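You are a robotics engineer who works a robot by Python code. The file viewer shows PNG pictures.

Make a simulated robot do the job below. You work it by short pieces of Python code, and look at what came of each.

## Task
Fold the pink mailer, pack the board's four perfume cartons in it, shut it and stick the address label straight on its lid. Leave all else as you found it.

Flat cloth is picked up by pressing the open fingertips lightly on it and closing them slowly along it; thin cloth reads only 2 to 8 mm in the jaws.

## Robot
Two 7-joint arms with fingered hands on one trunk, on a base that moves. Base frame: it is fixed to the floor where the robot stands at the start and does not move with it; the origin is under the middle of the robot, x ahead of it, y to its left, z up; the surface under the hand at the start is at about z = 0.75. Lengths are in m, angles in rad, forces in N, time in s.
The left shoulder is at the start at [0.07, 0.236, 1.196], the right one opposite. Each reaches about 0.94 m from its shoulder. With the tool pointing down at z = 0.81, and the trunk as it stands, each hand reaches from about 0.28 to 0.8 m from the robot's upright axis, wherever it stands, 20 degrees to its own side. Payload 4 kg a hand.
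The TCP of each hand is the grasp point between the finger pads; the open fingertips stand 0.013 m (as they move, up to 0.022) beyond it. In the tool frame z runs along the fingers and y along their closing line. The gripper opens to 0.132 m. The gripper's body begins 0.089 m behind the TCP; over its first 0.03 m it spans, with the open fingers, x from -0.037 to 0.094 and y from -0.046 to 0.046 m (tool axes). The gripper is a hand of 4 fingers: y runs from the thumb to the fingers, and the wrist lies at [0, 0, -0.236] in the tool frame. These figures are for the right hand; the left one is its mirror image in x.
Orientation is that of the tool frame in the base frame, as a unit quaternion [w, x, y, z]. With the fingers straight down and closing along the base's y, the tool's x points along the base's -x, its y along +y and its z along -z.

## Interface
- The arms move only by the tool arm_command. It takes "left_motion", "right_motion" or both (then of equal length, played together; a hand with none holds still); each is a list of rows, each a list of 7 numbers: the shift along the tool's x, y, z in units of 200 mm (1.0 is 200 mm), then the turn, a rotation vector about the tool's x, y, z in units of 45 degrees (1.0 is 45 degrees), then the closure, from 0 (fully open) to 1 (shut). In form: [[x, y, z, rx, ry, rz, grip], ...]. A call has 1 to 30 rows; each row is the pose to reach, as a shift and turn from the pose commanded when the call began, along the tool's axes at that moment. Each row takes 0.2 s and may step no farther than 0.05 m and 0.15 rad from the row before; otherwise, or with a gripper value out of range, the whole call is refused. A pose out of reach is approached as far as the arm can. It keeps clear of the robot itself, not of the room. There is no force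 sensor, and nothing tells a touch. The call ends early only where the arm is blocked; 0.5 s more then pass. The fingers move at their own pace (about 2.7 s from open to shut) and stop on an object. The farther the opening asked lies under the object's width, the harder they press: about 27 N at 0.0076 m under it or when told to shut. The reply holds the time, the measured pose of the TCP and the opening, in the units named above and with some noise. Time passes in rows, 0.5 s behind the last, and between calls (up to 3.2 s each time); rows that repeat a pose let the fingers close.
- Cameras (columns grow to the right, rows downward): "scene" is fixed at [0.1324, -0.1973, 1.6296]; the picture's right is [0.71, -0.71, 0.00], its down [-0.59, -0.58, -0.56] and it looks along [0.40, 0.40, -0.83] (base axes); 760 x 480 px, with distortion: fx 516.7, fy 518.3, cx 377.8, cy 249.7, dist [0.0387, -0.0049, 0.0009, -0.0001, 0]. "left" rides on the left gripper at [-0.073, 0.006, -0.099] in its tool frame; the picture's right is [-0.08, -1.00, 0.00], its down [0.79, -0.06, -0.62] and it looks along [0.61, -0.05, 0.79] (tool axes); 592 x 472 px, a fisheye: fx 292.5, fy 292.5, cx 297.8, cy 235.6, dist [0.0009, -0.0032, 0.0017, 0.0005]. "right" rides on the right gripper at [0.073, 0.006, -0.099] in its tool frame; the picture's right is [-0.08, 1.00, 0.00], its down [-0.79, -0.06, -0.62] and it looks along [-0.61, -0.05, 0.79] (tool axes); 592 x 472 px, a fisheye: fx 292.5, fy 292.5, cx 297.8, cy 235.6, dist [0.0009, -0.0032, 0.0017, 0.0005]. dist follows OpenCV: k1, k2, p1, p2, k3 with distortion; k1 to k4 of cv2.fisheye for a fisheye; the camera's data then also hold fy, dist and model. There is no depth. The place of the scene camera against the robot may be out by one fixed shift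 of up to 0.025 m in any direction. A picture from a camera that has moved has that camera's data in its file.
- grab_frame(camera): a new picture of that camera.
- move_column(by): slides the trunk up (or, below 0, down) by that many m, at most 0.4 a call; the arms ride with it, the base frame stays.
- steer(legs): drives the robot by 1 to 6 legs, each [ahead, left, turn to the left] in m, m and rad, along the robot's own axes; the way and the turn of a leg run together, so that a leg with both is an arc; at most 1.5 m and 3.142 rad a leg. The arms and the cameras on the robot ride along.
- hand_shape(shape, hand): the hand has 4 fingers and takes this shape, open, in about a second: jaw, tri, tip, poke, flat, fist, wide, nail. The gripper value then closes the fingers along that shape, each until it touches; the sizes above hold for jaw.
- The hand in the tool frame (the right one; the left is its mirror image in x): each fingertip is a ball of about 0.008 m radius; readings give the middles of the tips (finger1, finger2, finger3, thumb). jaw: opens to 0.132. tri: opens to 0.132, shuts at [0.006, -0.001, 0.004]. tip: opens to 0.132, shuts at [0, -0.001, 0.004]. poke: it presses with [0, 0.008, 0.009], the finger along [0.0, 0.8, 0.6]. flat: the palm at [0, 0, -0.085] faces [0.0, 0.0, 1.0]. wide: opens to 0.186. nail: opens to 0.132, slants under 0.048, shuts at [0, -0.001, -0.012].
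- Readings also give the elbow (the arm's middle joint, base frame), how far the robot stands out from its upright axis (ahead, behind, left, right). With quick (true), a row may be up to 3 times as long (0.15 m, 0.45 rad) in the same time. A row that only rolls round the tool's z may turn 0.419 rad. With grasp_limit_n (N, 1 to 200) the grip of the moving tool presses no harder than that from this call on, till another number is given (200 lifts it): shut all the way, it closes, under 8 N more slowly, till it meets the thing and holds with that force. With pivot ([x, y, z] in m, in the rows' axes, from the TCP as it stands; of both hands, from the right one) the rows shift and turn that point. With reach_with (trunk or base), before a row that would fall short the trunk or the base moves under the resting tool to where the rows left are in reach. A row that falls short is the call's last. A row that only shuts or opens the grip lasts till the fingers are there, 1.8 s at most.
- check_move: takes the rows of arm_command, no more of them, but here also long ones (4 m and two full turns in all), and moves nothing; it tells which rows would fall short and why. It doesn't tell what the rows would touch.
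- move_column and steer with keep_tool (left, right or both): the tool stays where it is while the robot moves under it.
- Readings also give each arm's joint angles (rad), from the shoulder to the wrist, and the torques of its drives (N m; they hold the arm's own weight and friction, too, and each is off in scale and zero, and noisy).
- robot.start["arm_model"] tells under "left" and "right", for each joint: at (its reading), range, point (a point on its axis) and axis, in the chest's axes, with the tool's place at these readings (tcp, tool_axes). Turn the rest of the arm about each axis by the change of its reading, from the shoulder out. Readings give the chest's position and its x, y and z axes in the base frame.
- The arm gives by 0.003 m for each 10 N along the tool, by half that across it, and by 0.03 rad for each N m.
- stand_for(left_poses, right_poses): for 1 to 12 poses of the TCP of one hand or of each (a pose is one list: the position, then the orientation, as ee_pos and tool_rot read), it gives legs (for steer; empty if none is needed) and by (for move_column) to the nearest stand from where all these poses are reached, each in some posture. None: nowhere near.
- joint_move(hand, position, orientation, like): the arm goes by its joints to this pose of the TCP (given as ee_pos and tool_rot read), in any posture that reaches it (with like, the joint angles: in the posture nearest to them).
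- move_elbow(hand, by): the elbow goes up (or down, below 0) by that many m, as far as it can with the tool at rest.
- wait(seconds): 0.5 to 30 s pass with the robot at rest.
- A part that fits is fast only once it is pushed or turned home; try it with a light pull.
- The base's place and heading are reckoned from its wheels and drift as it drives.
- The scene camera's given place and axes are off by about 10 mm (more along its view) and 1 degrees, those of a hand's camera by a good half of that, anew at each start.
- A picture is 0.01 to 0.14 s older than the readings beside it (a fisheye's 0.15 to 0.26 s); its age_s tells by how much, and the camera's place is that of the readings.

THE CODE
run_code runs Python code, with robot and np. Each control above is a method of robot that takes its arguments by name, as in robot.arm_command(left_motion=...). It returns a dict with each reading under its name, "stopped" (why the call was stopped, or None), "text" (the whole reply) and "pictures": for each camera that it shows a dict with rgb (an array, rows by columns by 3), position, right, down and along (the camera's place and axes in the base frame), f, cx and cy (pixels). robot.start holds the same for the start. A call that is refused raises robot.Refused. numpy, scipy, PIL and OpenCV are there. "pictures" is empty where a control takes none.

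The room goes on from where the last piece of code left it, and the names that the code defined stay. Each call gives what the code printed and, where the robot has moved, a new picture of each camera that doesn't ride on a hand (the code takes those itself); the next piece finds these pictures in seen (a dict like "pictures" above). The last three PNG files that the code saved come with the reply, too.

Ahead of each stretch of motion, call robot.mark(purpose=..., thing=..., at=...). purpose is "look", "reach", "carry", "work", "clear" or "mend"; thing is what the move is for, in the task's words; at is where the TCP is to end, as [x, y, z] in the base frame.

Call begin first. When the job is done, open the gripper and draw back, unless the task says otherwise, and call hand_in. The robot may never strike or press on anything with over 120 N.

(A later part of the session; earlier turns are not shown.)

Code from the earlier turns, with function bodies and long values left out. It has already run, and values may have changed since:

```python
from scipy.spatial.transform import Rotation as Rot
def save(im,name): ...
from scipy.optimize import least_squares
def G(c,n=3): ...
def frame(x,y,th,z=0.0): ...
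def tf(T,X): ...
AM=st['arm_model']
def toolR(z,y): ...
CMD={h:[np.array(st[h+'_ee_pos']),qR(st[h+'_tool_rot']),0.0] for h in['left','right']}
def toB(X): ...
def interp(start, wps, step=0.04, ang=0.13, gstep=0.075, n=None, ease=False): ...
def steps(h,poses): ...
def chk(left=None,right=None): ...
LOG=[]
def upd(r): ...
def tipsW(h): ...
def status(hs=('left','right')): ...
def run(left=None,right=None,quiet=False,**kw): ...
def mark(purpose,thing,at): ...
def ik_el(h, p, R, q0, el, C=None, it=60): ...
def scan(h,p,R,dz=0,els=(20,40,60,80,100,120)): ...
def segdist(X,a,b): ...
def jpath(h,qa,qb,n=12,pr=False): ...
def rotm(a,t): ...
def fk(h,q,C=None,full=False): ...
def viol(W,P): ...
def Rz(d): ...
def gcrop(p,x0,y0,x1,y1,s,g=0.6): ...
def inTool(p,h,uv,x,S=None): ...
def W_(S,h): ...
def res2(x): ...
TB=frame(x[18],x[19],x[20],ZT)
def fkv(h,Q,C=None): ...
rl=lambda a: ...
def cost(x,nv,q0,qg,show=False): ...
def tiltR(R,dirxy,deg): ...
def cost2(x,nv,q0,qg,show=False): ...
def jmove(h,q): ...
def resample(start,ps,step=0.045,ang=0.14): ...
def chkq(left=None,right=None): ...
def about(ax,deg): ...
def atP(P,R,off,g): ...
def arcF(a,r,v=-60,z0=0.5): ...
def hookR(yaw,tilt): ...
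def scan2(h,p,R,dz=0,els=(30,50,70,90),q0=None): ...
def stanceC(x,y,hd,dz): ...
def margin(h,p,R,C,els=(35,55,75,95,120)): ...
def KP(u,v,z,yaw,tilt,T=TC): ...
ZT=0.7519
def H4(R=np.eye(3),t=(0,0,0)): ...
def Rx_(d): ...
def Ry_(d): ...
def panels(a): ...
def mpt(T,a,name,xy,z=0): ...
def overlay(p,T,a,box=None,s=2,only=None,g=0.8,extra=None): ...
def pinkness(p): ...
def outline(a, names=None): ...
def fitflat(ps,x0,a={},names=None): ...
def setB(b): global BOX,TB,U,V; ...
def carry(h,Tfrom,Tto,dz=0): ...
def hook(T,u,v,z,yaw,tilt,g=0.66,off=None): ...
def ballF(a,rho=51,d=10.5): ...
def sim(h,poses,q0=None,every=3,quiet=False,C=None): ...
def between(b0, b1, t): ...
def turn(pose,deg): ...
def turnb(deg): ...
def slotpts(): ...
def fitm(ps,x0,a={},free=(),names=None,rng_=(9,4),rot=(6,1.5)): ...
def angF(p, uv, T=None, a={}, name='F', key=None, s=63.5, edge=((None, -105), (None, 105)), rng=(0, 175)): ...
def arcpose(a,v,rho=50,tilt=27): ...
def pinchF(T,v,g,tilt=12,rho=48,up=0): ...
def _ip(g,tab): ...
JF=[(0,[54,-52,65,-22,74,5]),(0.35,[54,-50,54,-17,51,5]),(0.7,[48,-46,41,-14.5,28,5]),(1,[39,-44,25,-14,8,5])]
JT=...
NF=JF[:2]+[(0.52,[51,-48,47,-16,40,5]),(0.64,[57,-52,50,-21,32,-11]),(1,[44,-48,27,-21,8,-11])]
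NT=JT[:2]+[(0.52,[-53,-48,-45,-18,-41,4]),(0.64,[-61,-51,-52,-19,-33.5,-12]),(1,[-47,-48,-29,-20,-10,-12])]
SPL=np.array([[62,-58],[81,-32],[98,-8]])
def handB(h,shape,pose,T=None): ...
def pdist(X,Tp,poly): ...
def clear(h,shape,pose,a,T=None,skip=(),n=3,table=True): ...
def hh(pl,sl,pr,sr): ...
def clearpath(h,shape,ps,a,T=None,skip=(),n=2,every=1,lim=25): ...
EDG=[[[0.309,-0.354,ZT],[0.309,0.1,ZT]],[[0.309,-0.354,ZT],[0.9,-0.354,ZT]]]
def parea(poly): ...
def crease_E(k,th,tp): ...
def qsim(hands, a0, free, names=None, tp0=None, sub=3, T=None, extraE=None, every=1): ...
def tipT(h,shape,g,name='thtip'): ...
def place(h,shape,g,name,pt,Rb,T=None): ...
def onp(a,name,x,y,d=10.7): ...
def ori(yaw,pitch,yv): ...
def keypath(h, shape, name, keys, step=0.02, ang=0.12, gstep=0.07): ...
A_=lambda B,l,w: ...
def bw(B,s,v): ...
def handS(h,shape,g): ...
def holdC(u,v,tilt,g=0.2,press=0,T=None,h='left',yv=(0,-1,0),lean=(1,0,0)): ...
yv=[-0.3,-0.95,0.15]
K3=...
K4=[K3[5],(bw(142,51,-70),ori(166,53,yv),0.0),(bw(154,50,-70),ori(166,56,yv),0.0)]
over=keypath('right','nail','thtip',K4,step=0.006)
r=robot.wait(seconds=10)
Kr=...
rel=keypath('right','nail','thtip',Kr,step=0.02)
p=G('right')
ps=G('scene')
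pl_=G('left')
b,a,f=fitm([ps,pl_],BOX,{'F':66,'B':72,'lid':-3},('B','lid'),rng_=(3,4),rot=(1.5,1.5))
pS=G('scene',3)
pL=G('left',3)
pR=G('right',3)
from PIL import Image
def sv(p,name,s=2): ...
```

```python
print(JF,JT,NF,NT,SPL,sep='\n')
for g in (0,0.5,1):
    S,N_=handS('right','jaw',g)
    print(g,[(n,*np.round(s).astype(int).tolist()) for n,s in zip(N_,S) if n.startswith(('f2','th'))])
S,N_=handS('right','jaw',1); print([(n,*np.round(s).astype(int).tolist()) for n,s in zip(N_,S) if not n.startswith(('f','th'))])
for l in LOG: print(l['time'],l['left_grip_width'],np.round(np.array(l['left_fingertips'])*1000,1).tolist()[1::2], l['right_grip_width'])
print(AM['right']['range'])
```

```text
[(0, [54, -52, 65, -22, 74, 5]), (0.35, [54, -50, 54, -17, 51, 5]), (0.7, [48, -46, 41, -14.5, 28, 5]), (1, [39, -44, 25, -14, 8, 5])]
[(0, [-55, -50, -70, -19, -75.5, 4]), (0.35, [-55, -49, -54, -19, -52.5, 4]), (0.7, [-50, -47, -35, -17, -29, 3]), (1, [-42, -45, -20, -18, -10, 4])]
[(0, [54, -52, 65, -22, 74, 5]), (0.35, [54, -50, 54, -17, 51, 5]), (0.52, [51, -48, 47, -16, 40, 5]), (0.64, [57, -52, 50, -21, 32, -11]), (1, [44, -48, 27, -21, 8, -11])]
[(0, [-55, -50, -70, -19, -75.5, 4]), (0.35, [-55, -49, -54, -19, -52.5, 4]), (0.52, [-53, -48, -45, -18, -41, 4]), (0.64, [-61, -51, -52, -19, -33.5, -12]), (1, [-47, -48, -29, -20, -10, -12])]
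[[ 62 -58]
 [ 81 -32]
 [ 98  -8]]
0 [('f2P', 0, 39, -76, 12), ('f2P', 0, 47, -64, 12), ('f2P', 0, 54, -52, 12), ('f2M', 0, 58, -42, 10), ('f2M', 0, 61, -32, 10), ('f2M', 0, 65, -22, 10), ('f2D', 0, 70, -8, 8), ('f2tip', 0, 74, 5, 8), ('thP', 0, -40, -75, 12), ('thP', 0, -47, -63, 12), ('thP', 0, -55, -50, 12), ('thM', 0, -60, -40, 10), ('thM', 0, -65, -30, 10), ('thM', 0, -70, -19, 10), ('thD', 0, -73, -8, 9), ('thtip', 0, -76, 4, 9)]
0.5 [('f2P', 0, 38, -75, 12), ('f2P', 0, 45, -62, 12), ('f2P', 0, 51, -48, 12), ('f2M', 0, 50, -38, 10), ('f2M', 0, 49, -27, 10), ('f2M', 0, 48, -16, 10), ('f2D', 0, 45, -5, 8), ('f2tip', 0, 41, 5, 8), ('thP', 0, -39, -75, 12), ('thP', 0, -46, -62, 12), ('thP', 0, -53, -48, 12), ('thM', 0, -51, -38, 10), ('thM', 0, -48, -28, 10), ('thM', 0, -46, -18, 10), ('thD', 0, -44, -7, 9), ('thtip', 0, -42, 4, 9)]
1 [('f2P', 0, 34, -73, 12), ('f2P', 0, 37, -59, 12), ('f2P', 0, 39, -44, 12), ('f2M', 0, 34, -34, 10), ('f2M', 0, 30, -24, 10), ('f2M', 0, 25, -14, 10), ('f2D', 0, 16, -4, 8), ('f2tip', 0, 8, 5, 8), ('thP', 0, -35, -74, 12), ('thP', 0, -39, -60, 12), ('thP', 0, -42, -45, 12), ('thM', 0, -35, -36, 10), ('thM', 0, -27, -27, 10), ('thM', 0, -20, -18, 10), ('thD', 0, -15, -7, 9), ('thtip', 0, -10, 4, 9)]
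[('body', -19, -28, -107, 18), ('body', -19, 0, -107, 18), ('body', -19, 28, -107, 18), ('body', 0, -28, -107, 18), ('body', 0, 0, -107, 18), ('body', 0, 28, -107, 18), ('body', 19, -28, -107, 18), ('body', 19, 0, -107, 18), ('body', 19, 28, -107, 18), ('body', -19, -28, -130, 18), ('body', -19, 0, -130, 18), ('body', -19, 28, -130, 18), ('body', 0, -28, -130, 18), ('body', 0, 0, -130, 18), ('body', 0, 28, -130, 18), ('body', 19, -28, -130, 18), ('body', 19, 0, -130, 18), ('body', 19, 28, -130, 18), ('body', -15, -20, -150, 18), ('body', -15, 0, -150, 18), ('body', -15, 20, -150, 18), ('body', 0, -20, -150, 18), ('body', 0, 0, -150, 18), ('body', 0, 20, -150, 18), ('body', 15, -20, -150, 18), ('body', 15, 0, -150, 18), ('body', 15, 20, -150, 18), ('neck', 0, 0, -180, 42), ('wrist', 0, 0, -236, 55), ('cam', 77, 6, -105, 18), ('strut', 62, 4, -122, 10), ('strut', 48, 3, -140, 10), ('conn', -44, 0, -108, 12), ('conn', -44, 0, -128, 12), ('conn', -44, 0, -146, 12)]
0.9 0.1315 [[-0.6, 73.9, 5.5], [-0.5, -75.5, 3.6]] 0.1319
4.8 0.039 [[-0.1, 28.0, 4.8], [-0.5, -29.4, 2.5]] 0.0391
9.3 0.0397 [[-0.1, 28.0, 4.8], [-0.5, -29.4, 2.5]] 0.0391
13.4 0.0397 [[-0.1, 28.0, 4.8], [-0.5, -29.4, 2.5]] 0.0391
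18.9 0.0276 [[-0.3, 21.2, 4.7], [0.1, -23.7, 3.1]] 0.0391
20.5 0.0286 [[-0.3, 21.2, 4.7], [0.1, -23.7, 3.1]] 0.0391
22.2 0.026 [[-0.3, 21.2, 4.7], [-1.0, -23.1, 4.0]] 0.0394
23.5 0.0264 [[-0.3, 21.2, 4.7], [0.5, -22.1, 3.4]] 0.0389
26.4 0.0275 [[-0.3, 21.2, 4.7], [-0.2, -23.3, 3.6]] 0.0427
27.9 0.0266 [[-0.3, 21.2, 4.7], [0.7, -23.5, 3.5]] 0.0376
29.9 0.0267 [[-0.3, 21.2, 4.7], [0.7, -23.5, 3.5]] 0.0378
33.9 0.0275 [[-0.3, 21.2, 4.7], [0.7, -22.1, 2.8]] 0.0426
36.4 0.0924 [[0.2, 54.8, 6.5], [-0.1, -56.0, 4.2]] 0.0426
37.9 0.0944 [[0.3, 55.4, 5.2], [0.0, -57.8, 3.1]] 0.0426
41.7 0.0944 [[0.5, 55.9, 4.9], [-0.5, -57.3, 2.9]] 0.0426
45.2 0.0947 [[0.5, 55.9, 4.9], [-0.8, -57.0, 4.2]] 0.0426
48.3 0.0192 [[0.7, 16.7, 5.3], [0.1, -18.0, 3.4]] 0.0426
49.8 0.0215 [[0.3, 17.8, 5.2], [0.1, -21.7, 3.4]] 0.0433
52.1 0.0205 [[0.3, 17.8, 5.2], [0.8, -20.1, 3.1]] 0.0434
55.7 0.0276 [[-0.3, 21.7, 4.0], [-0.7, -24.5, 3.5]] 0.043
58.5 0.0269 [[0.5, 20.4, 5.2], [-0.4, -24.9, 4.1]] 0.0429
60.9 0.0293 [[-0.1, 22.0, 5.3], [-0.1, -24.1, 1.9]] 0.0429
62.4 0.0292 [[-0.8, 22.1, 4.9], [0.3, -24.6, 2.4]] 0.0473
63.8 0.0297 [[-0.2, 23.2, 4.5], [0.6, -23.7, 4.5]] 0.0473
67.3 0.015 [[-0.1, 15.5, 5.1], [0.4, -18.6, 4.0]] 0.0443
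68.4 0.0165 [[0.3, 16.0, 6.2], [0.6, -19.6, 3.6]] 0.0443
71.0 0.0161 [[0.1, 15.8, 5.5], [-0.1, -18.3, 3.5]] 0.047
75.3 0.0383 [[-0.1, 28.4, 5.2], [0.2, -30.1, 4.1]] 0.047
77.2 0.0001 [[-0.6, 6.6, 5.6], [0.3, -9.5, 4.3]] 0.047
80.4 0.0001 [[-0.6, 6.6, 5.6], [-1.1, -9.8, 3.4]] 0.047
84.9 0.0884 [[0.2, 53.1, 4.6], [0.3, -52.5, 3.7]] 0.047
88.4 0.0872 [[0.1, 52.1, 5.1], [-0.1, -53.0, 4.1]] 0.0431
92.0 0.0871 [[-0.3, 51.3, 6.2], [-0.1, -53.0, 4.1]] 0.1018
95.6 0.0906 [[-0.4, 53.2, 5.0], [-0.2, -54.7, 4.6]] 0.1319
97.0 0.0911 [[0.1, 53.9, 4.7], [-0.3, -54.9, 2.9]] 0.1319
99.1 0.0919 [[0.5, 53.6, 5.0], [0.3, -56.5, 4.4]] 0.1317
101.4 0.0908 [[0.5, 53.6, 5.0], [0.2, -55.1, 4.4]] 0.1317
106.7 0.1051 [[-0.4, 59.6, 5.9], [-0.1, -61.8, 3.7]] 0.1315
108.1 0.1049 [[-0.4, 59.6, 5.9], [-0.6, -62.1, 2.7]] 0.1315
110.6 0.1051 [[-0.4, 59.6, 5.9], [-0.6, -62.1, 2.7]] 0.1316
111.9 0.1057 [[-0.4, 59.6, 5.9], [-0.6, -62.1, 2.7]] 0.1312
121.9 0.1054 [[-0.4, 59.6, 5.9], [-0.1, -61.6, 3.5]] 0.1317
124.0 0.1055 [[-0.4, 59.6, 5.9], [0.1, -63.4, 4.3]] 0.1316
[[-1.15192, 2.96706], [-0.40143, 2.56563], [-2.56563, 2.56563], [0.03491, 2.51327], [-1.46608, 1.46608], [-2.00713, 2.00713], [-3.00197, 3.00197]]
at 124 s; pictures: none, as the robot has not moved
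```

```python
ANG={'F':68,'B':81.7,'lid':-3.5}
bb,aa,sc_=fitm([pS,pR],BOX,ANG,free=('F','B'),rng_=(3,2),rot=(1.5,1.5)); print(BOX,bb,aa,sc_)
def strad(g,uth=29,v=45,press=4,tilt=3,h='left'):
    t=np.radians(tilt); Rb=toolR([-np.sin(t),0,-np.cos(t)],[-1,0,0])
    return place(h,'jaw',g,'thtip',(uth,v,1.7+9-press),Rb)
for g in (0.1,0.2,0.27,0.3):
    ps_=strad(g)
    for Fa in range(70,100):
        c=clear('left','jaw',ps_,{**ANG,'F':Fa},n=1,skip=('base',),table=False)
        if c[0][1][0]>0 or c[0][0]!='F': break
    print(g,'F',Fa,clear('left','jaw',ps_,{**ANG,'F':Fa},n=4))
# left path
RbL0=TB[:3,:3].T@CMD['left'][1]; th0=toB(CMD['left'][0]+CMD['left'][1]@tipT('left','jaw',0.2))
print(th0)
RbS=TB[:3,:3].T@strad(0.1)[1]
def slerp(R0_,R1_,t): return Rot.from_rotvec(Rot.from_matrix(R1_@R0_.T).as_rotvec()*t).as_matrix()@R0_
KL=[(th0,RbL0,0.2),((-2,72,45),slerp(RbL0,RbS,0.12),0.2),((12,66,78),slerp(RbL0,RbS,0.4),0.16),((24,54,84),slerp(RbL0,RbS,0.75),0.12),((24,46,55),slerp(RbL0,RbS,0.97),0.1),((22,45,22),RbS,0.1),((29,45,16),RbS,0.1),((29,45,6.7),RbS,0.1,2)]
plL=keypath('left','jaw','thtip',KL,step=0.025,ang=0.135)[1:]
print(len(plL),steps('left',plL)); clearpath('left','jaw',plL,{**ANG,'F':70},n=2)
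sim('left',plL,every=5)
```

```text
[  0.427   -0.0961 -49.2892] [  0.4317  -0.0981 -49.0004] {'F': 60.1, 'B': 82.3, 'lid': -3.5} -30.63861810347703
0.1 F 83 [('base', (-4.0, 'thtip')), ('table', (-2.3, 'thtip')), ('F', (0.9, 'f3P')), ('eFL', (27.0, 'f1P'))]
0.2 F 89 [('base', (-4.0, 'thtip')), ('table', (-2.3, 'thtip')), ('F', (0.6, 'f3P')), ('eFL', (26.7, 'f1P'))]
0.27 F 93 [('base', (-4.0, 'thtip')), ('table', (-2.3, 'thtip')), ('F', (0.4, 'f3P')), ('eFL', (26.6, 'f1P'))]
0.3 F 95 [('base', (-4.0, 'thtip')), ('table', (-2.3, 'thtip')), ('F', (0.6, 'f3P')), ('eFL', (26.6, 'f1P'))]
[-9.2846 70.9965  3.7   ]
19 (np.float64(0.01900736408635591), np.float64(0.1215176416439178))
  0 [('F', 0.8, 'f1P'), ('base', 10.1, 'f1tip')]
  1 [('F', 9.4, 'f1M'), ('base', 27.7, 'f1tip')]
  2 [('F', 7.3, 'f1M'), ('base', 33.0, 'f1tip')]
  3 [('F', 4.0, 'f1M'), ('base', 38.9, 'f1tip')]
  4 [('F', 2.5, 'f1D'), ('base', 46.0, 'f1tip')]
  5 [('F', -1.6, 'f1tip'), ('table', 54.3, 'f1tip')]
  6 [('F', -6.7, 'f1tip'), ('table', 55.2, 'f1tip')]
  7 [('F', 1.2, 'f1tip'), ('lid', 54.4, 'thtip')]
  8 [('F', 3.7, 'f2tip'), ('lid', 52.3, 'thtip')]
  9 [('F', 8.1, 'f2tip'), ('lid', 50.2, 'thtip')]
  10 [('F', 11.4, 'f2tip'), ('lid', 48.1, 'thtip')]
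  11 [('F', 7.8, 'f3tip'), ('B', 46.1, 'thtip')]
  12 [('F', 7.9, 'f3tip'), ('B', 44.6, 'thtip')]
  13 [('F', 10.7, 'f3tip'), ('eFL', 38.6, 'f1D')]
  14 [('F', 5.7, 'f3M'), ('base', 27.8, 'thtip')]
  15 [('F', 2.4, 'f3M'), ('base', 11.3, 'thtip')]
  16 [('F', -4.1, 'f2M'), ('base', 5.3, 'thtip')]
  17 [('F', -7.2, 'f2M'), ('base', 0.6, 'thtip')]
  18 [('F', -7.2, 'f2M'), ('base', -4.0, 'thtip')]
0 [ 0.95  0.54 -1.75  1.85 -0.4  -0.53 -0.24] 0.0 elbow [0.32 0.38 1.11]
5 [ 1.13  0.43 -1.62  1.83 -0.96 -0.36 -0.36] 0.0 elbow [0.36 0.35 1.15]
10 [ 1.4   0.21 -1.84  1.68 -1.12 -0.13 -0.62] 0.0 elbow [0.41 0.27 1.23]
15 [ 1.38  0.01 -1.99  1.46 -1.17 -0.11 -0.97] 0.0 elbow [0.41 0.21 1.22]
18 [ 1.33 -0.01 -1.97  1.38 -1.18 -0.14 -1.02] 0.0 elbow [0.4 0.2 1.2]
at 124 s; pictures: none, as the robot has not moved
```

```python
def Ffor(pose,h='left'):
    for Fa in np.arange(60,105,0.5):
        c=clear(h,'jaw',pose,{**ANG,'F':Fa},n=20,table=False); d=dict(c)['F']
        if d[0]>0 and Fa>60: return Fa,d[1]
        if d[0]>0: return '<60'
for g,t in ((0,2),(0,3),(0.1,3),(0.15,3),(0.2,3),(0.25,5),(0.3,5),(0.3,7),(0.33,7)):
    X,r_,N_=handB('left','jaw',strad(g,20,tilt=t)); print(g,t,Ffor(strad(g,20,tilt=t)),np.round(X[N_.index('f2tip')]))
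KL=[(th0,RbL0,0.2),((0,72,50),slerp(RbL0,RbS,0.12),0.17),((14,66,94),slerp(RbL0,RbS,0.4),0.1),((20,54,98),slerp(RbL0,RbS,0.72),0.04),((19,46,66),slerp(RbL0,RbS,0.97),0.0),((19,45,35),RbS,0.0)]
plL=keypath('left','jaw','thtip',KL,step=0.03,ang=0.135)[1:]
print(len(plL),steps('left',plL)); clearpath('left','jaw',plL,{**ANG,'F':70},n=1)
# right: ear planner
def earT(e,which,a,z=32,rad=48,d=10.7):
    aa={**a,which:e}; s=1 if which in('eBR','eFL') else -1
    # point on the ear at distance rad from hinge whose height is z
    Tp=panels(aa)[which][0]; p0=tf(Tp,[rad,0,-d]); p1=tf(Tp,[rad,s*60,-d]); return p0+(p1-p0)*(z-p0[2])/(p1[2]-p0[2])
def two(h,pth,pf,pitch,fn='f3tip',yaw0=90,g0=0.3,ysg=90):
    def mk(x):
        y_=np.radians(x[0]+ysg); return place(h,'jaw',float(np.clip(x[1],0,1)),'thtip',pth,ori(x[0],pitch,[np.cos(y_),np.sin(y_),0]))
    def res(x):
        X,r_,N_=handB(h,'jaw',mk(x)); return X[N_.index(fn)][:2]-np.array(pf[:2])
    so=least_squares(res,[yaw0,g0],bounds=([-400,0],[400,1]),x_scale=[30,0.3]); return mk(so.x),so.x,so.fun
Ae={**ANG,'F':80}
for eb,ef in ((30,0),(45,30),(70,65),(90,90),(115,115),(138,138)):
    a_=earT(eb,'eBR',Ae); b_=earT(ef,'eFR',Ae,z=46,rad=45); o=two('right',a_,b_,45); print(eb,ef,np.round(a_),np.round(b_),np.round(o[1],2),np.round(o[2],1))
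```

```text
0 2 (np.float64(63.5), 'f3P') [-129.   45.   11.]
0 3 (np.float64(61.5), 'f3M') [-129.   45.   14.]
0.1 3 (np.float64(73.0), 'f2P') [-116.   45.   13.]
0.15 3 (np.float64(77.0), 'f3P') [-110.   45.   12.]
0.2 3 (np.float64(80.5), 'f3P') [-103.   45.   12.]
0.25 5 (np.float64(84.5), 'f3P') [-96.  45.  16.]
0.3 5 (np.float64(87.5), 'f1P') [-90.  45.  15.]
0.3 7 (np.float64(87.5), 'f3P') [-89.  45.  19.]
0.33 7 (np.float64(89.5), 'f3P') [-85.  45.  19.]
16 (np.float64(0.02143375927070252), np.float64(0.13256469997518308))
  0 [('F', 2.4, 'f1P')]
  1 [('F', 13.5, 'f1M')]
  2 [('F', 11.0, 'f1M')]
  3 [('F', 10.0, 'f1D')]
  4 [('F', 5.6, 'f1tip')]
  5 [('F', 8.6, 'f1tip')]
  6 [('F', 9.8, 'f1tip')]
  7 [('F', 16.1, 'f1tip')]
  8 [('F', 21.5, 'f2tip')]
  14 [('F', 24.8, 'f3M')]
  15 [('F', 18.4, 'f3M')]
30 0 [  59. -152.   32.] [ -88. -150.   46.] [95.91  0.03] [ 0. -0.]
45 30 [  47. -147.   32.] [ -63. -149.   46.] [100.32   0.31] [-0.  0.]
70 65 [  32. -131.   32.] [ -40. -134.   46.] [105.94   0.61] [ 0. -0.]
90 90 [  25. -116.   32.] [ -31. -116.   46.] [108.32   0.73] [-0.  0.]
115 115 [ 25. -94.  32.] [-31. -96.  46.] [109.72   0.73] [0. 0.]
138 138 [ 33. -76.  32.] [-38. -79.  46.] [106.04   0.61] [ 0. -0.]
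at 124 s; pictures: none, as the robot has not moved
```

```python
def oriH(yaw,pitch,ysg=90):
    y_=np.radians(yaw+ysg); return ori(yaw,pitch,[np.cos(y_),np.sin(y_),0])
RbR0=TB[:3,:3].T@CMD['right'][1]; thR0=toB(CMD['right'][0]+CMD['right'][1]@tipT('right','jaw',0.0))
KR=[(thR0,RbR0,0.0),((102,-140,33),oriH(142,42),0.0,6),((97,-153,33),oriH(122,45),0.0,9)]
prR=keypath('right','jaw','thtip',KR)[1:]
print(len(prR),steps('right',prR)); clearpath('right','jaw',prR,{**ANG,'F':70},n=2,every=2)
print(hh(plL,'jaw',prR,'jaw')); print(chkq(plL,prR)); print(sim('right',prR,every=7))
```

```text
15 (np.float64(0.004476781277172476), np.float64(0.0392146088298508))
  0 [('iR', 15.8, 'f1tip'), ('eBR', 18.5, 'thtip')]
  2 [('eBR', 18.0, 'thtip'), ('iR', 18.7, 'f1tip')]
  4 [('eBR', 17.6, 'thtip'), ('iR', 21.4, 'f1tip')]
  6 [('eBR', 16.8, 'thtip'), ('iR', 21.3, 'f1tip')]
  8 [('eBR', 15.7, 'thtip'), ('iR', 18.1, 'f1tip')]
  10 [('eBR', 14.6, 'thtip'), ('iR', 14.6, 'f1tip')]
  12 [('iR', 10.9, 'f1tip'), ('eBR', 13.5, 'thtip')]
  14 [('iR', 7.7, 'f1tip'), ('eBR', 12.4, 'thtip')]
(113.0, 0, 'f3tip', 'thtip')
every row is in reach
0 [ 0.8   1.21 -1.52  1.62 -0.85  0.62 -1.47] 0.0 elbow [ 0.18 -0.55  1.19]
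7 [ 0.52  1.39 -1.39  1.87 -0.51  0.4  -1.23] 0.0 elbow [ 0.12 -0.58  1.22]
14 [ 0.32  1.46 -1.34  2.04 -0.21  0.17 -1.03] 0.0 elbow [ 0.1  -0.58  1.23]
(array([ 0.3222,  1.4556, -1.3424,  2.0422, -0.2139,  0.1654, -1.0326]), np.float64(6.493292957766093e-16), np.float64(0.4710775835221157))
at 124 s; pictures: scene
```

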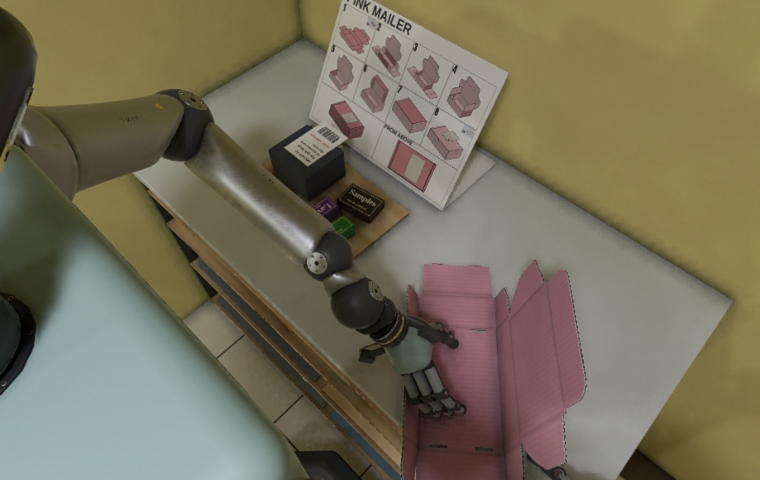

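```python
mark('reach','pink mailer: right ears and front wall',prR[-1][0])
upd(robot.hand_shape(shape='jaw',hand='right'))
run(plL,prR)
pS=G('scene',3); pL=G('left',3); pR=G('right',3)
ANG={'F':70,'B':82,'lid':-3.5}
bb,aa,sc_=fitm([pS,pL,pR],BOX,ANG,free=('F','B'),rng_=(6,4),rot=(1.5,1.5)); print(BOX,bb,aa,sc_)
Tn=frame(bb[0],bb[1],np.radians(bb[2]),ZT)
save(overlay(pS,Tn,aa,(360,230,640,480),4,extra=EDG),'/tmp/S.png'); save(overlay(pL,Tn,aa,None,2,extra=EDG),'/tmp/L.png'); save(overlay(pR,Tn,aa,None,2,extra=EDG),'/tmp/R.png')
```

```text
["left joints allow a turn about the tool's z of: [2.443, -4.014]", "right joints allow a turn about the tool's z of: [4.014, -1.92]"]
t 128.4
left B [-55.2  43.7  43.6] dev [ 1.  -1.3  0.7] rot dev [-0.2  0.4  0. ] w 0.13 g 0.0
   tips [[-129.7, 66.5, 42.6], [-129.2, 44.4, 43.0], [-129.3, 20.6, 43.2], [19.2, 43.2, 36.0]]
   q [1.463, 0.012, -2.047, 1.557, -1.131, -0.063, -0.883] tau [18.52, -1.01, 6.9, 0.41, -0.04, -0.14, -0.04]
right B [  35.6 -197.6   37.6] dev [ 1.1 -2.2  1.8] rot dev [-0.1  0.2  0. ] w 0.1317 g 0.0
   tips [[-20.0, -248.2, 17.7], [-29.4, -234.3, 34.7], [-37.9, -219.5, 50.1], [98.9, -156.1, 34.5]]
   q [0.499, 1.477, -1.545, 2.056, -0.178, 0.173, -1.028] tau [7.21, 13.04, 5.17, 2.61, 0.88, 0.81, 0.0]
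[  0.427   -0.0961 -49.2892] [  0.4278  -0.0967 -49.3847] {'F': 63.1, 'B': 81.3, 'lid': -3.5} -42.10633784379592
at 128 s; pictures: scene, S.png, L.png, R.png
```

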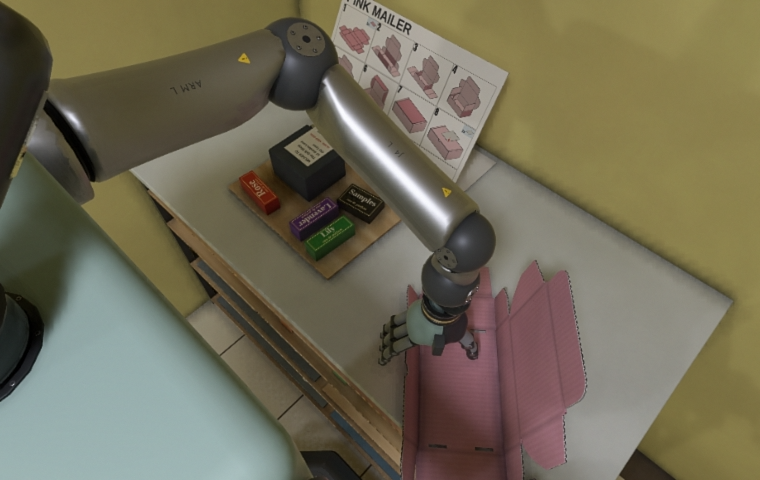

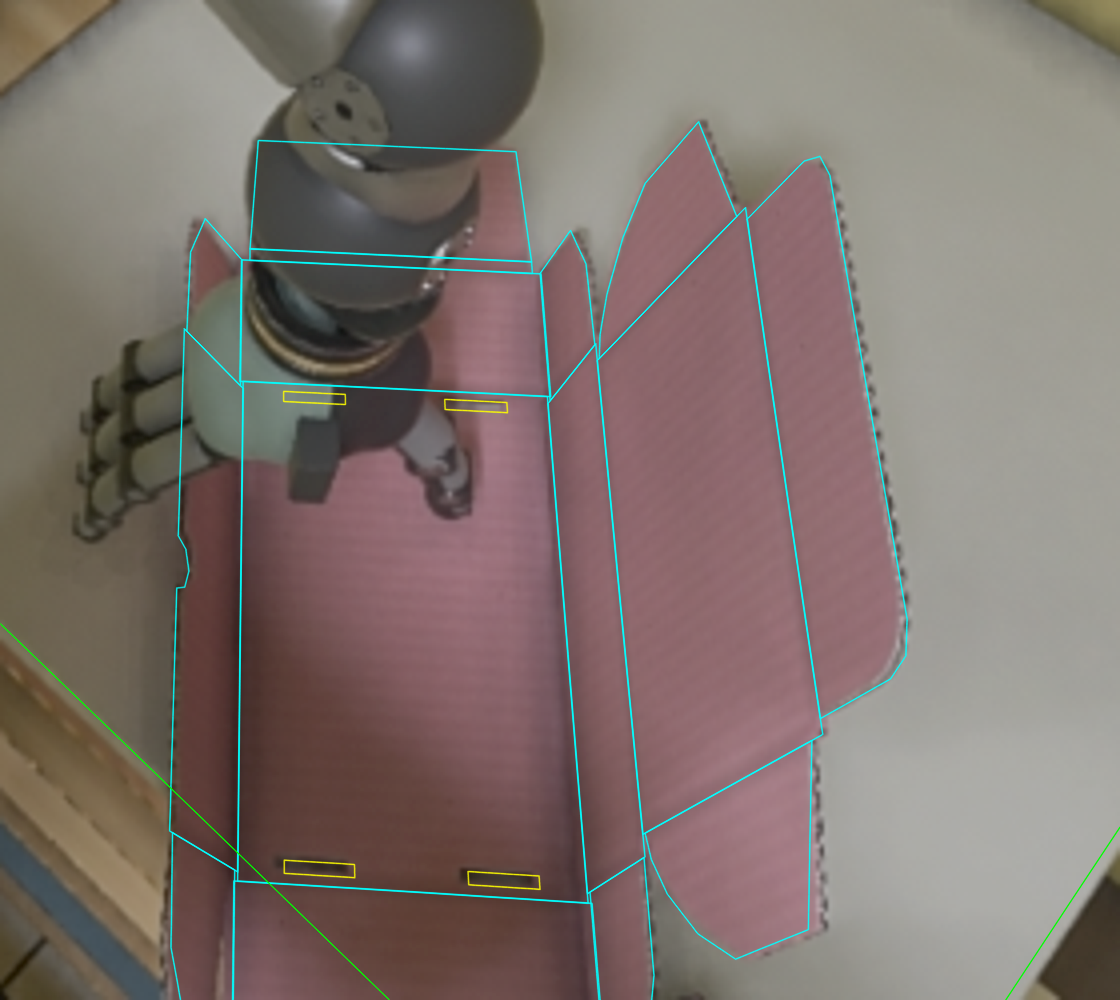

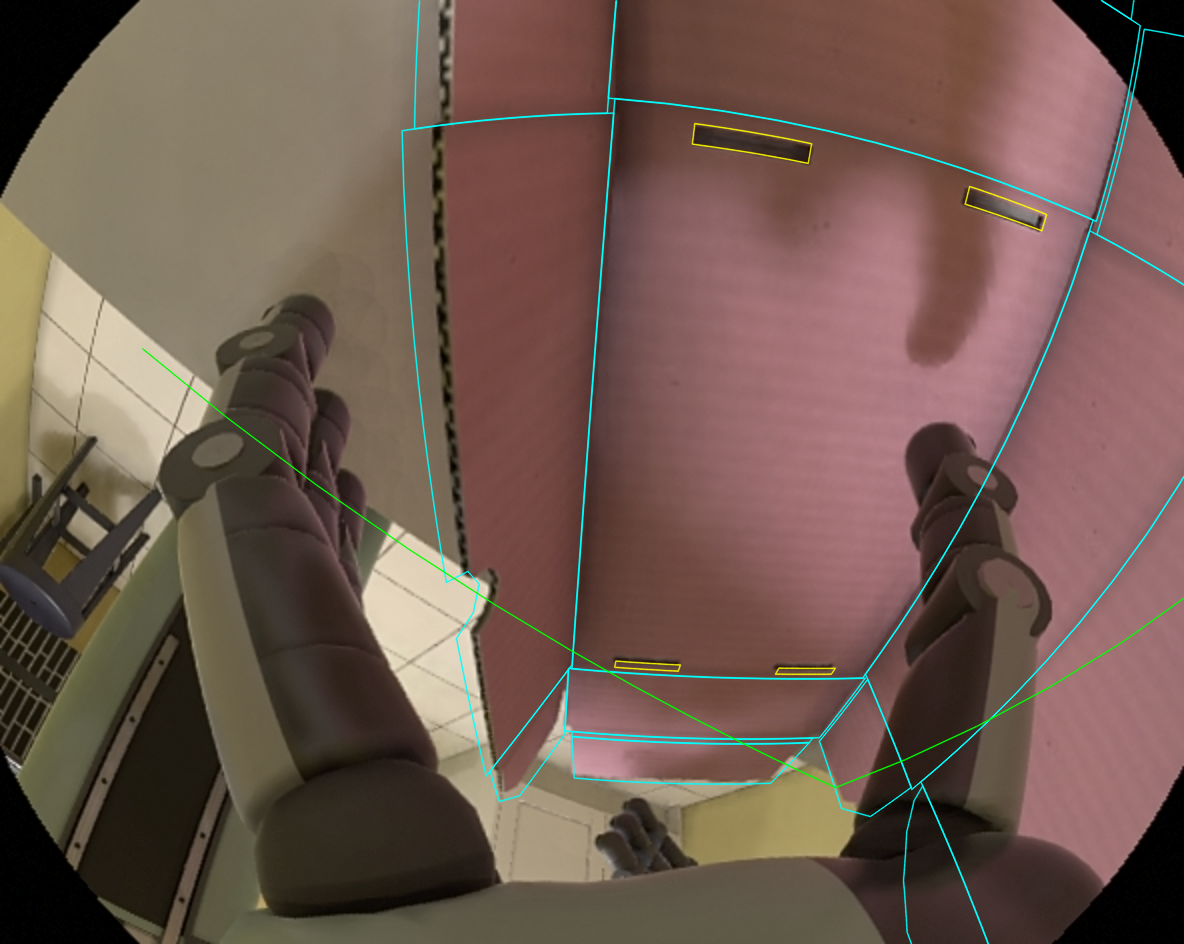

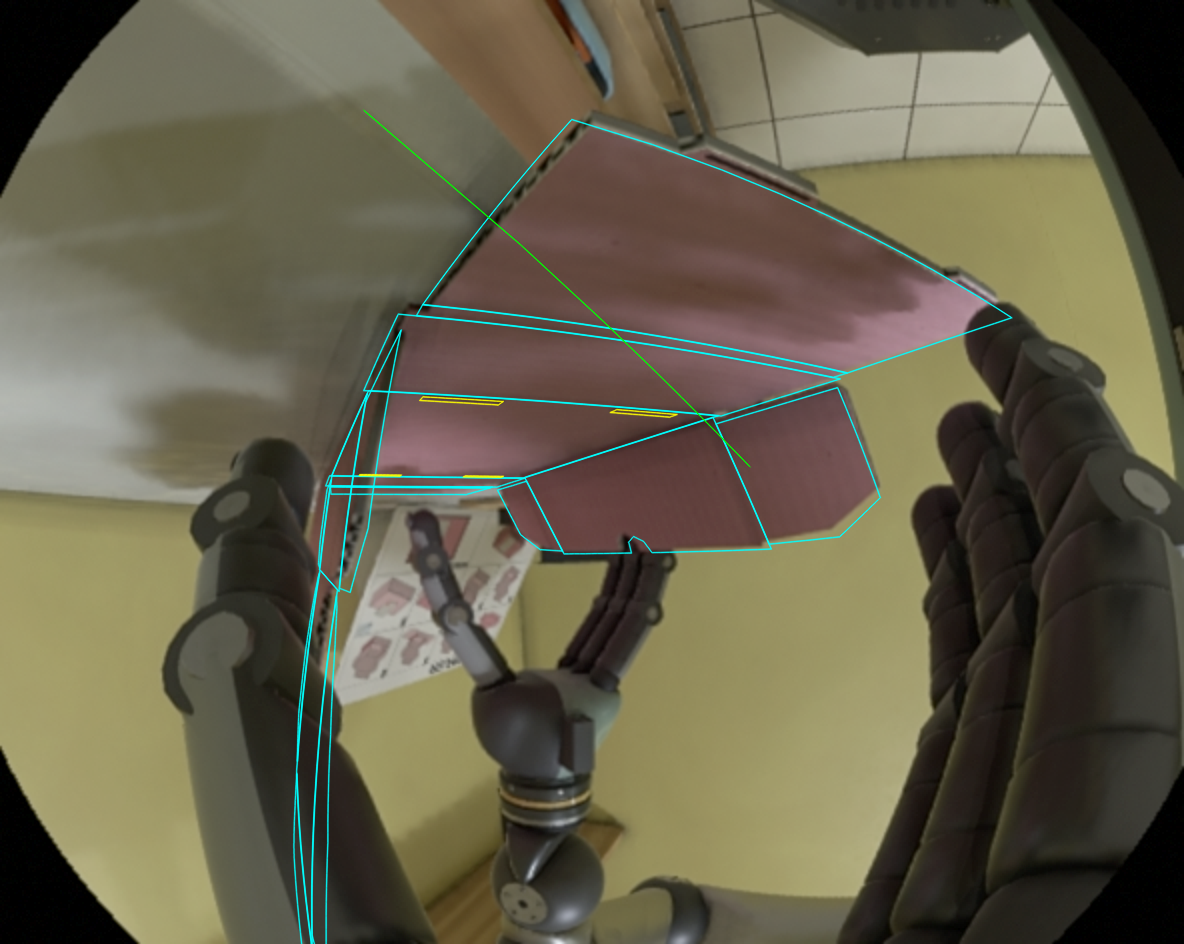

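```python
SC1=pS
ANG={'F':69,'B':82,'lid':-3.5}
Ae={**ANG,'F':80}
KR=[((97,-153,33),oriH(122,45),0.0),((84,-153,32),oriH(115,45),0.0,4),((59,-152,32),oriH(107,45),0.0,3),((55,-150,32),oriH(96,45),0.0,2)]
for eb,ef in ((48,30),(70,65)):
    a_=earT(eb,'eBR',Ae); o=two('right',a_,earT(ef,'eFR',Ae,z=46,rad=45),45); KR.append((a_,oriH(o[1][0],45),o[1][1]))
KR+=[((28,-114,32),oriH(107,45),0.67,2),((28,-94,32),oriH(108,45),0.67,2),((29,-74,32),oriH(108,45),0.67,3)]
prR=keypath('right','jaw','thtip',KR)[1:]
plL=interp(CMD['left'],[(*strad(0,19,press=-6),2),(*strad(0,19,press=4.5),2)])+[strad(g,19,press=4.5) for g in (0.06,0.12,0.19)]
print(len(prR),len(plL),steps('right',prR)); print(hh(plL,'jaw',prR,'jaw'))
o,tp=qsim([('right','jaw',prR),('left','jaw',plL)],ANG,['F','B','eFR','eBR'],names=['F','B','eFR','eBR','wR'],tp0={'F':69,'B':83},every=2)
print(tp); clearpath('right','jaw',prR,Ae,skip=('eFR','eBR'),n=2,every=3,lim=12)
```

```text
26 7 (np.float64(0.01046636455575922), np.float64(0.09599310885968815))
(87.2, 25, 'conn', 'f3tip')
0 {'F': 69, 'B': 83, 'eFR': 0, 'eBR': 0} []
2 {'F': 69, 'B': 83, 'eFR': 0, 'eBR': 0} []
4 {'F': 69, 'B': 84, 'eFR': 0, 'eBR': 9} [('R.thtip', 'eBR', [47, 31, -11], 0.2)]
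6 {'F': 78, 'B': 87, 'eFR': 0, 'eBR': 26} [('L.f1P', 'F', [69, -68, -12], 0.2), ('L.f2P', 'F', [69, -45, -12], 0.2), ('L.f3P', 'F', [69, -22, -12], 0.2), ('R.thtip', 'eBR', [47, 30, -11], 0.5)]
8 {'F': 78, 'B': 87, 'eFR': 0, 'eBR': 32} [('L.f1P', 'F', [69, -68, -12], 0.2), ('L.f2P', 'F', [69, -45, -12], 0.2), ('L.f3P', 'F', [69, -22, -12], 0.2), ('R.thtip', 'eBR', [46, 30, -11], 0.5)]
10 {'F': 78, 'B': 87, 'eFR': 11, 'eBR': 37} [('L.f1P', 'F', [69, -68, -12], 0.1), ('L.f2P', 'F', [69, -45, -12], 0.1), ('L.f3P', 'F', [69, -22, -12], 0.1), ('R.f3D', 'eFR', [53, -56, -9], 0.2), ('R.thtip', 'eBR', [46, 29, -11], 0.6)]
12 {'F': 78, 'B': 87, 'eFR': 23, 'eBR': 43} [('L.f1P', 'F', [69, -68, -12], 0.1), ('L.f2P', 'F', [69, -45, -12], 0.1), ('L.f3P', 'F', [69, -22, -12], 0.1), ('R.f3tip', 'eFR', [45, -45, -10], 0.4), ('R.thtip', 'eBR', [46, 29, -11], 0.6)]
14 {'F': 78, 'B': 87, 'eFR': 37, 'eBR': 50} [('L.f1P', 'F', [69, -68, -12], 0.1), ('L.f2P', 'F', [69, -45, -12], 0.1), ('L.f3P', 'F', [69, -22, -12], 0.1), ('R.f3tip', 'eFR', [45, -43, -10], 0.6), ('R.thtip', 'eBR', [46, 29, -10], 0.6)]
16 {'F': 78, 'B': 86, 'eFR': 51, 'eBR': 60} [('L.f1P', 'F', [69, -68, -12], 0.1), ('L.f2P', 'F', [69, -45, -12], 0.1), ('L.f3P', 'F', [69, -22, -12], 0.1), ('R.f3tip', 'eFR', [45, -41, -9], 0.7), ('R.thtip', 'eBR', [46, 28, -10], 0.7)]
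18 {'F': 78, 'B': 85, 'eFR': 64, 'eBR': 69} [('L.f1P', 'F', [69, -68, -12], 0.1), ('L.f2P', 'F', [69, -45, -12], 0.1), ('L.f3P', 'F', [69, -22, -12], 0.1), ('R.f3tip', 'eFR', [46, -39, -9], 0.7), ('R.thtip', 'eBR', [47, 27, -10], 0.8)]
20 {'F': 78, 'B': 83, 'eFR': 89, 'eBR': 92} [('L.f1P', 'F', [69, -68, -12], 0.2), ('L.f2P', 'F', [69, -45, -12], 0.2), ('L.f3P', 'F', [69, -22, -12], 0.2), ('R.f3tip', 'eFR', [42, -38, -9], 1.0), ('R.thtip', 'eBR', [44, 25, -10], 0.9)]
22 {'F': 78, 'B': 79, 'eFR': 114, 'eBR': 116} [('L.f1P', 'F', [69, -68, -12], 0.3), ('L.f2P', 'F', [69, -45, -12], 0.3), ('L.f3P', 'F', [69, -22, -12], 0.3), ('R.f3tip', 'eFR', [42, -38, -9], 1.2), ('R.thtip', 'eBR', [46, 22, -10], 1.1)]
24 {'F': 78, 'B': 78, 'eFR': 129, 'eBR': 129} [('L.f1P', 'F', [69, -68, -12], 0.3), ('L.f2P', 'F', [69, -45, -12], 0.3), ('L.f3P', 'F', [69, -22, -12], 0.3), ('R.f3tip', 'eFR', [47, -37, -9], 1.1), ('R.thtip', 'eBR', [51, 21, -10], 1.0)]
25 {'F': 78, 'B': 78, 'eFR': 134, 'eBR': 135} [('L.f1P', 'F', [69, -68, -12], 0.3), ('L.f2P', 'F', [69, -45, -12], 0.3), ('L.f3P', 'F', [69, -22, -12], 0.3), ('R.f3tip', 'eFR', [51, -37, -9], 1.1), ('R.thtip', 'eBR', [54, 21, -10], 1.0)]
{'F': 69, 'B': 83, 'eFR': np.float64(69.05102172871284), 'eBR': np.float64(69.56423700445217)}
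  0 [('iR', 6.4, 'f1tip'), ('table', 23.8, 'thtip')]
  3 [('iR', 5.3, 'f1tip'), ('table', 23.0, 'thtip')]
  6 [('iR', 11.6, 'f1tip'), ('sR', 21.3, 'thtip')]
  12 [('iR', 5.3, 'f1tip'), ('rR', 5.9, 'f1tip')]
  15 [('rR', 5.1, 'f1tip'), ('iR', 5.3, 'f1tip')]
  18 [('sR', 4.8, 'f1tip'), ('rR', 6.3, 'f1tip')]
  21 [('sR', 4.7, 'f1tip'), ('table', 6.6, 'f1tip')]
  24 [('sR', 4.7, 'f1tip'), ('base', 5.6, 'f1tip')]
at 128 s; pictures: none, as the robot has not moved
```

```python
KR[-1]=((31,-76,32),oriH(107,45),0.645,2); KR.append(((37,-70,32),oriH(105,45),0.565,2))
prR=keypath('right','jaw','thtip',KR)[1:]
print(len(prR),chkq(plL,prR))
mark('work','pink mailer: fold right ears in',prR[-1][0])
run(plL,prR)
pS=G('scene',2); pL=G('left',2); pR=G('right',2)
aa={**ANG,'F':78,'B':77,'eFR':142,'eBR':142}
save(overlay(pS,TB,aa,(360,230,640,480),4,extra=EDG),'/tmp/S.png'); save(overlay(pL,TB,aa,None,2),'/tmp/L.png'); save(overlay(pR,TB,aa,None,2),'/tmp/R.png')
```

```text
27 every row is in reach
["left joints allow a turn about the tool's z of: [2.269, -4.189]", "right joints allow a turn about the tool's z of: [3.84, -2.269]"]
t 134.4
left B [-41.9  44.9  17.1] dev [ 1.8 -0.1  3.6] rot dev [ 0.3 -0.7  0.4] w 0.1075 g 0.19
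   tips [[-103.2, 68.3, 14.4], [-103.8, 44.5, 14.8], [-104.5, 21.2, 14.7], [22.4, 44.9, 11.3]]
   q [1.412, -0.026, -2.075, 1.454, -1.089, -0.082, -0.929] tau [15.15, -2.19, 5.54, 1.74, 0.07, 0.58, -0.1]
right B [  0.8 -85.5  35.8] dev [-0.1 -3.3  1.4] rot dev [ 0.6  0.2 -0.4] w 0.0643 g 0.565
   tips [[-34.5, -107.7, 15.4], [-39.7, -92.8, 32.7], [-43.9, -76.7, 48.2], [39.9, -72.6, 34.4]]
   q [0.463, 1.23, -1.504, 2.138, -0.009, -0.281, -0.81] tau [8.77, 8.18, 7.0, 5.5, 1.31, 1.11, 0.18]
at 135 s; pictures: scene, S.png, L.png, R.png
```

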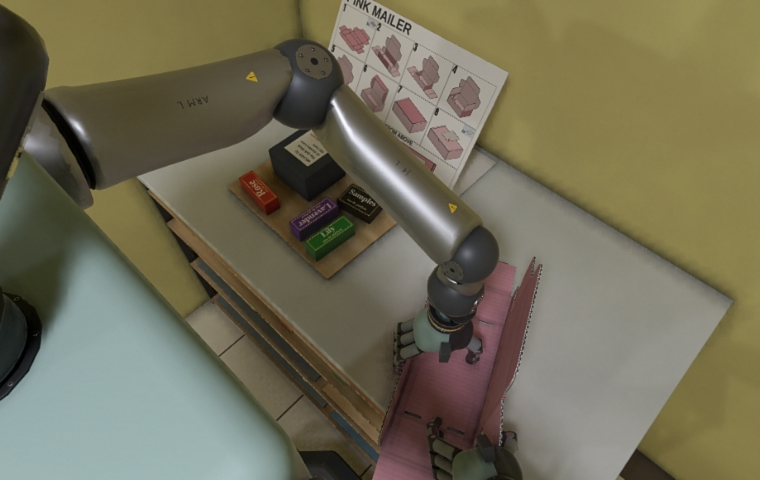

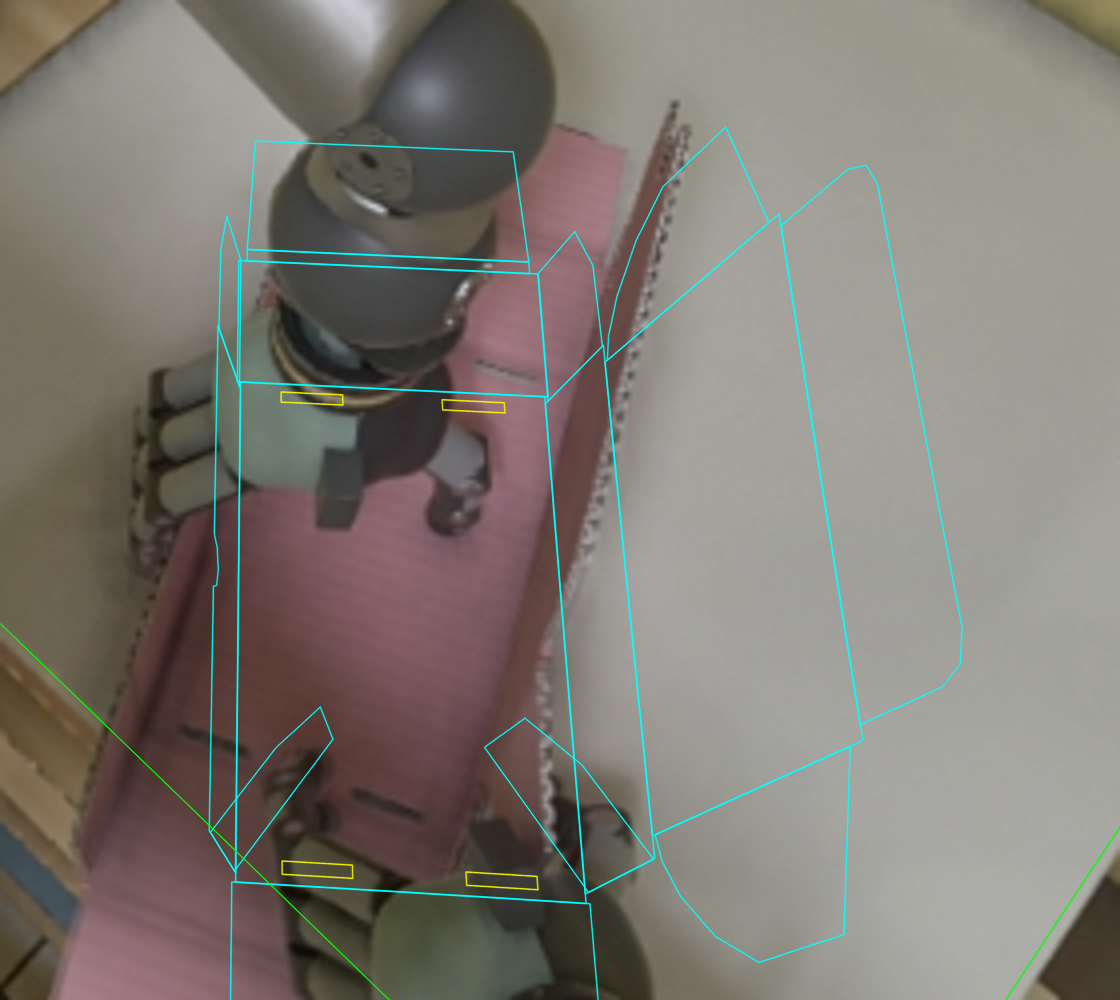

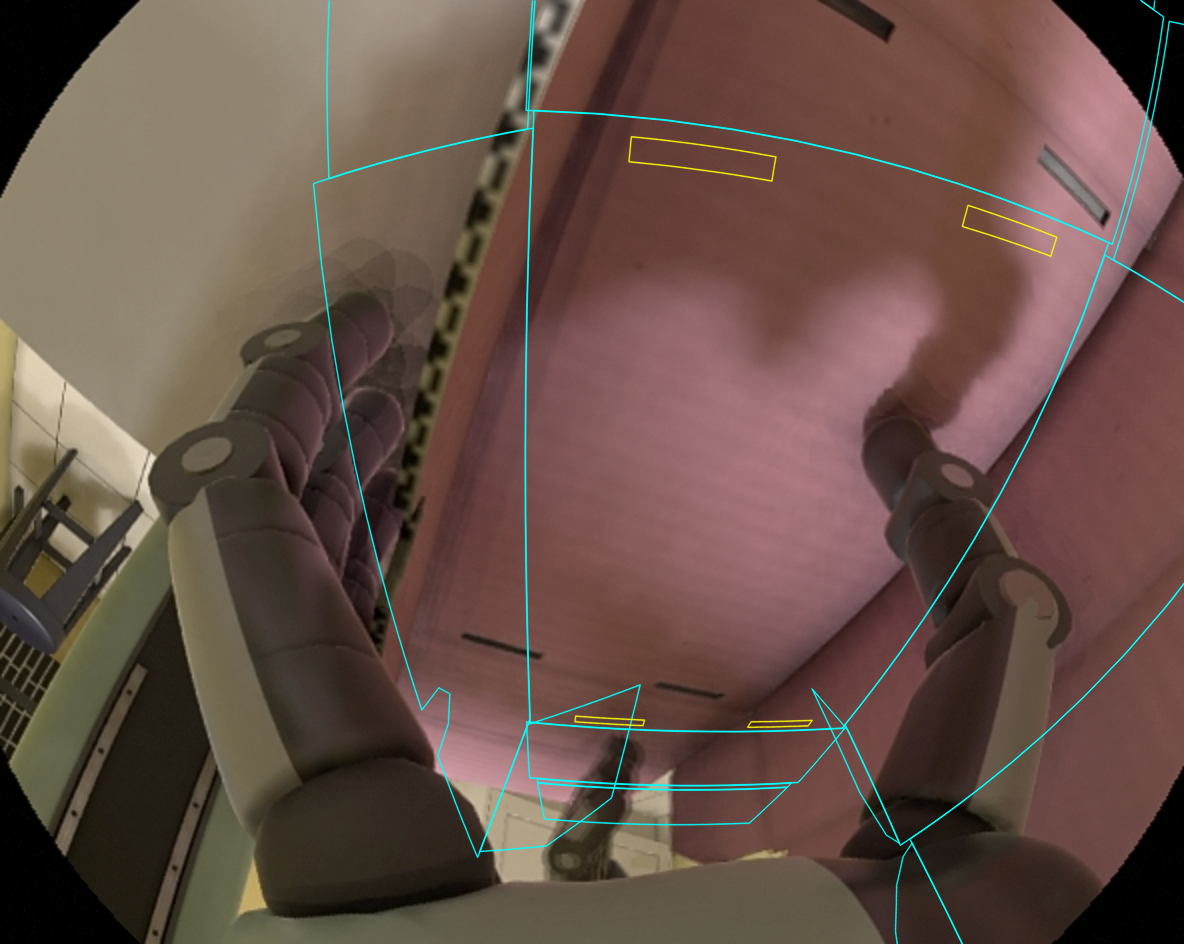

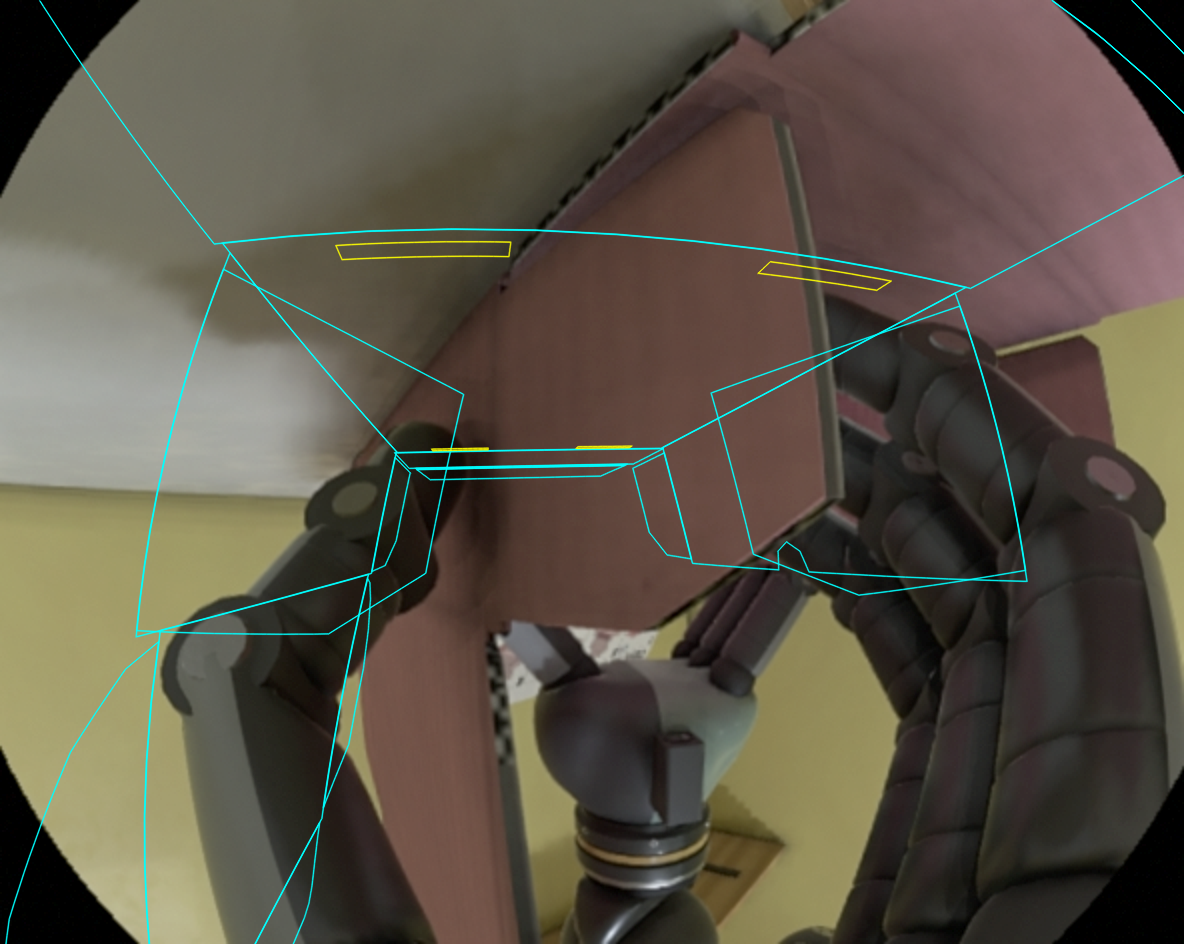

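```python
pS=G('scene',3); pL=G('left',3); pR=G('right',3)
def rotabout(b,uv,deg):
    T=frame(b[0],b[1],np.radians(b[2]),ZT); c=tf(T,np.array([*uv,0])/1000); d=Rz(deg)@(T[:3,3]-c); return np.array([c[0]+d[0],c[1]+d[1],b[2]+deg])
b0=rotabout(BOX,(22,45),-18)
bb,aa,sc_=fitm([pS,pL],b0,{**ANG,'F':88,'B':97,'eBR':15},free=(),rng_=(12,4),rot=(6,1.5),names=['base','sL','iL','sR']); print(bb,aa,sc_)
Tn=frame(bb[0],bb[1],np.radians(bb[2]),ZT)
save(overlay(pS,Tn,aa,(340,230,620,480),4,extra=EDG),'/tmp/S.png'); save(overlay(pL,Tn,aa,None,2),'/tmp/L.png'); save(overlay(pR,Tn,aa,None,2),'/tmp/R.png')
```

```text
[  0.4138  -0.0866 -71.675 ] {'F': 88, 'B': 97, 'lid': -3.5, 'eBR': 15} -5.769624698528316
at 135 s; pictures: S.png, L.png, R.png
```

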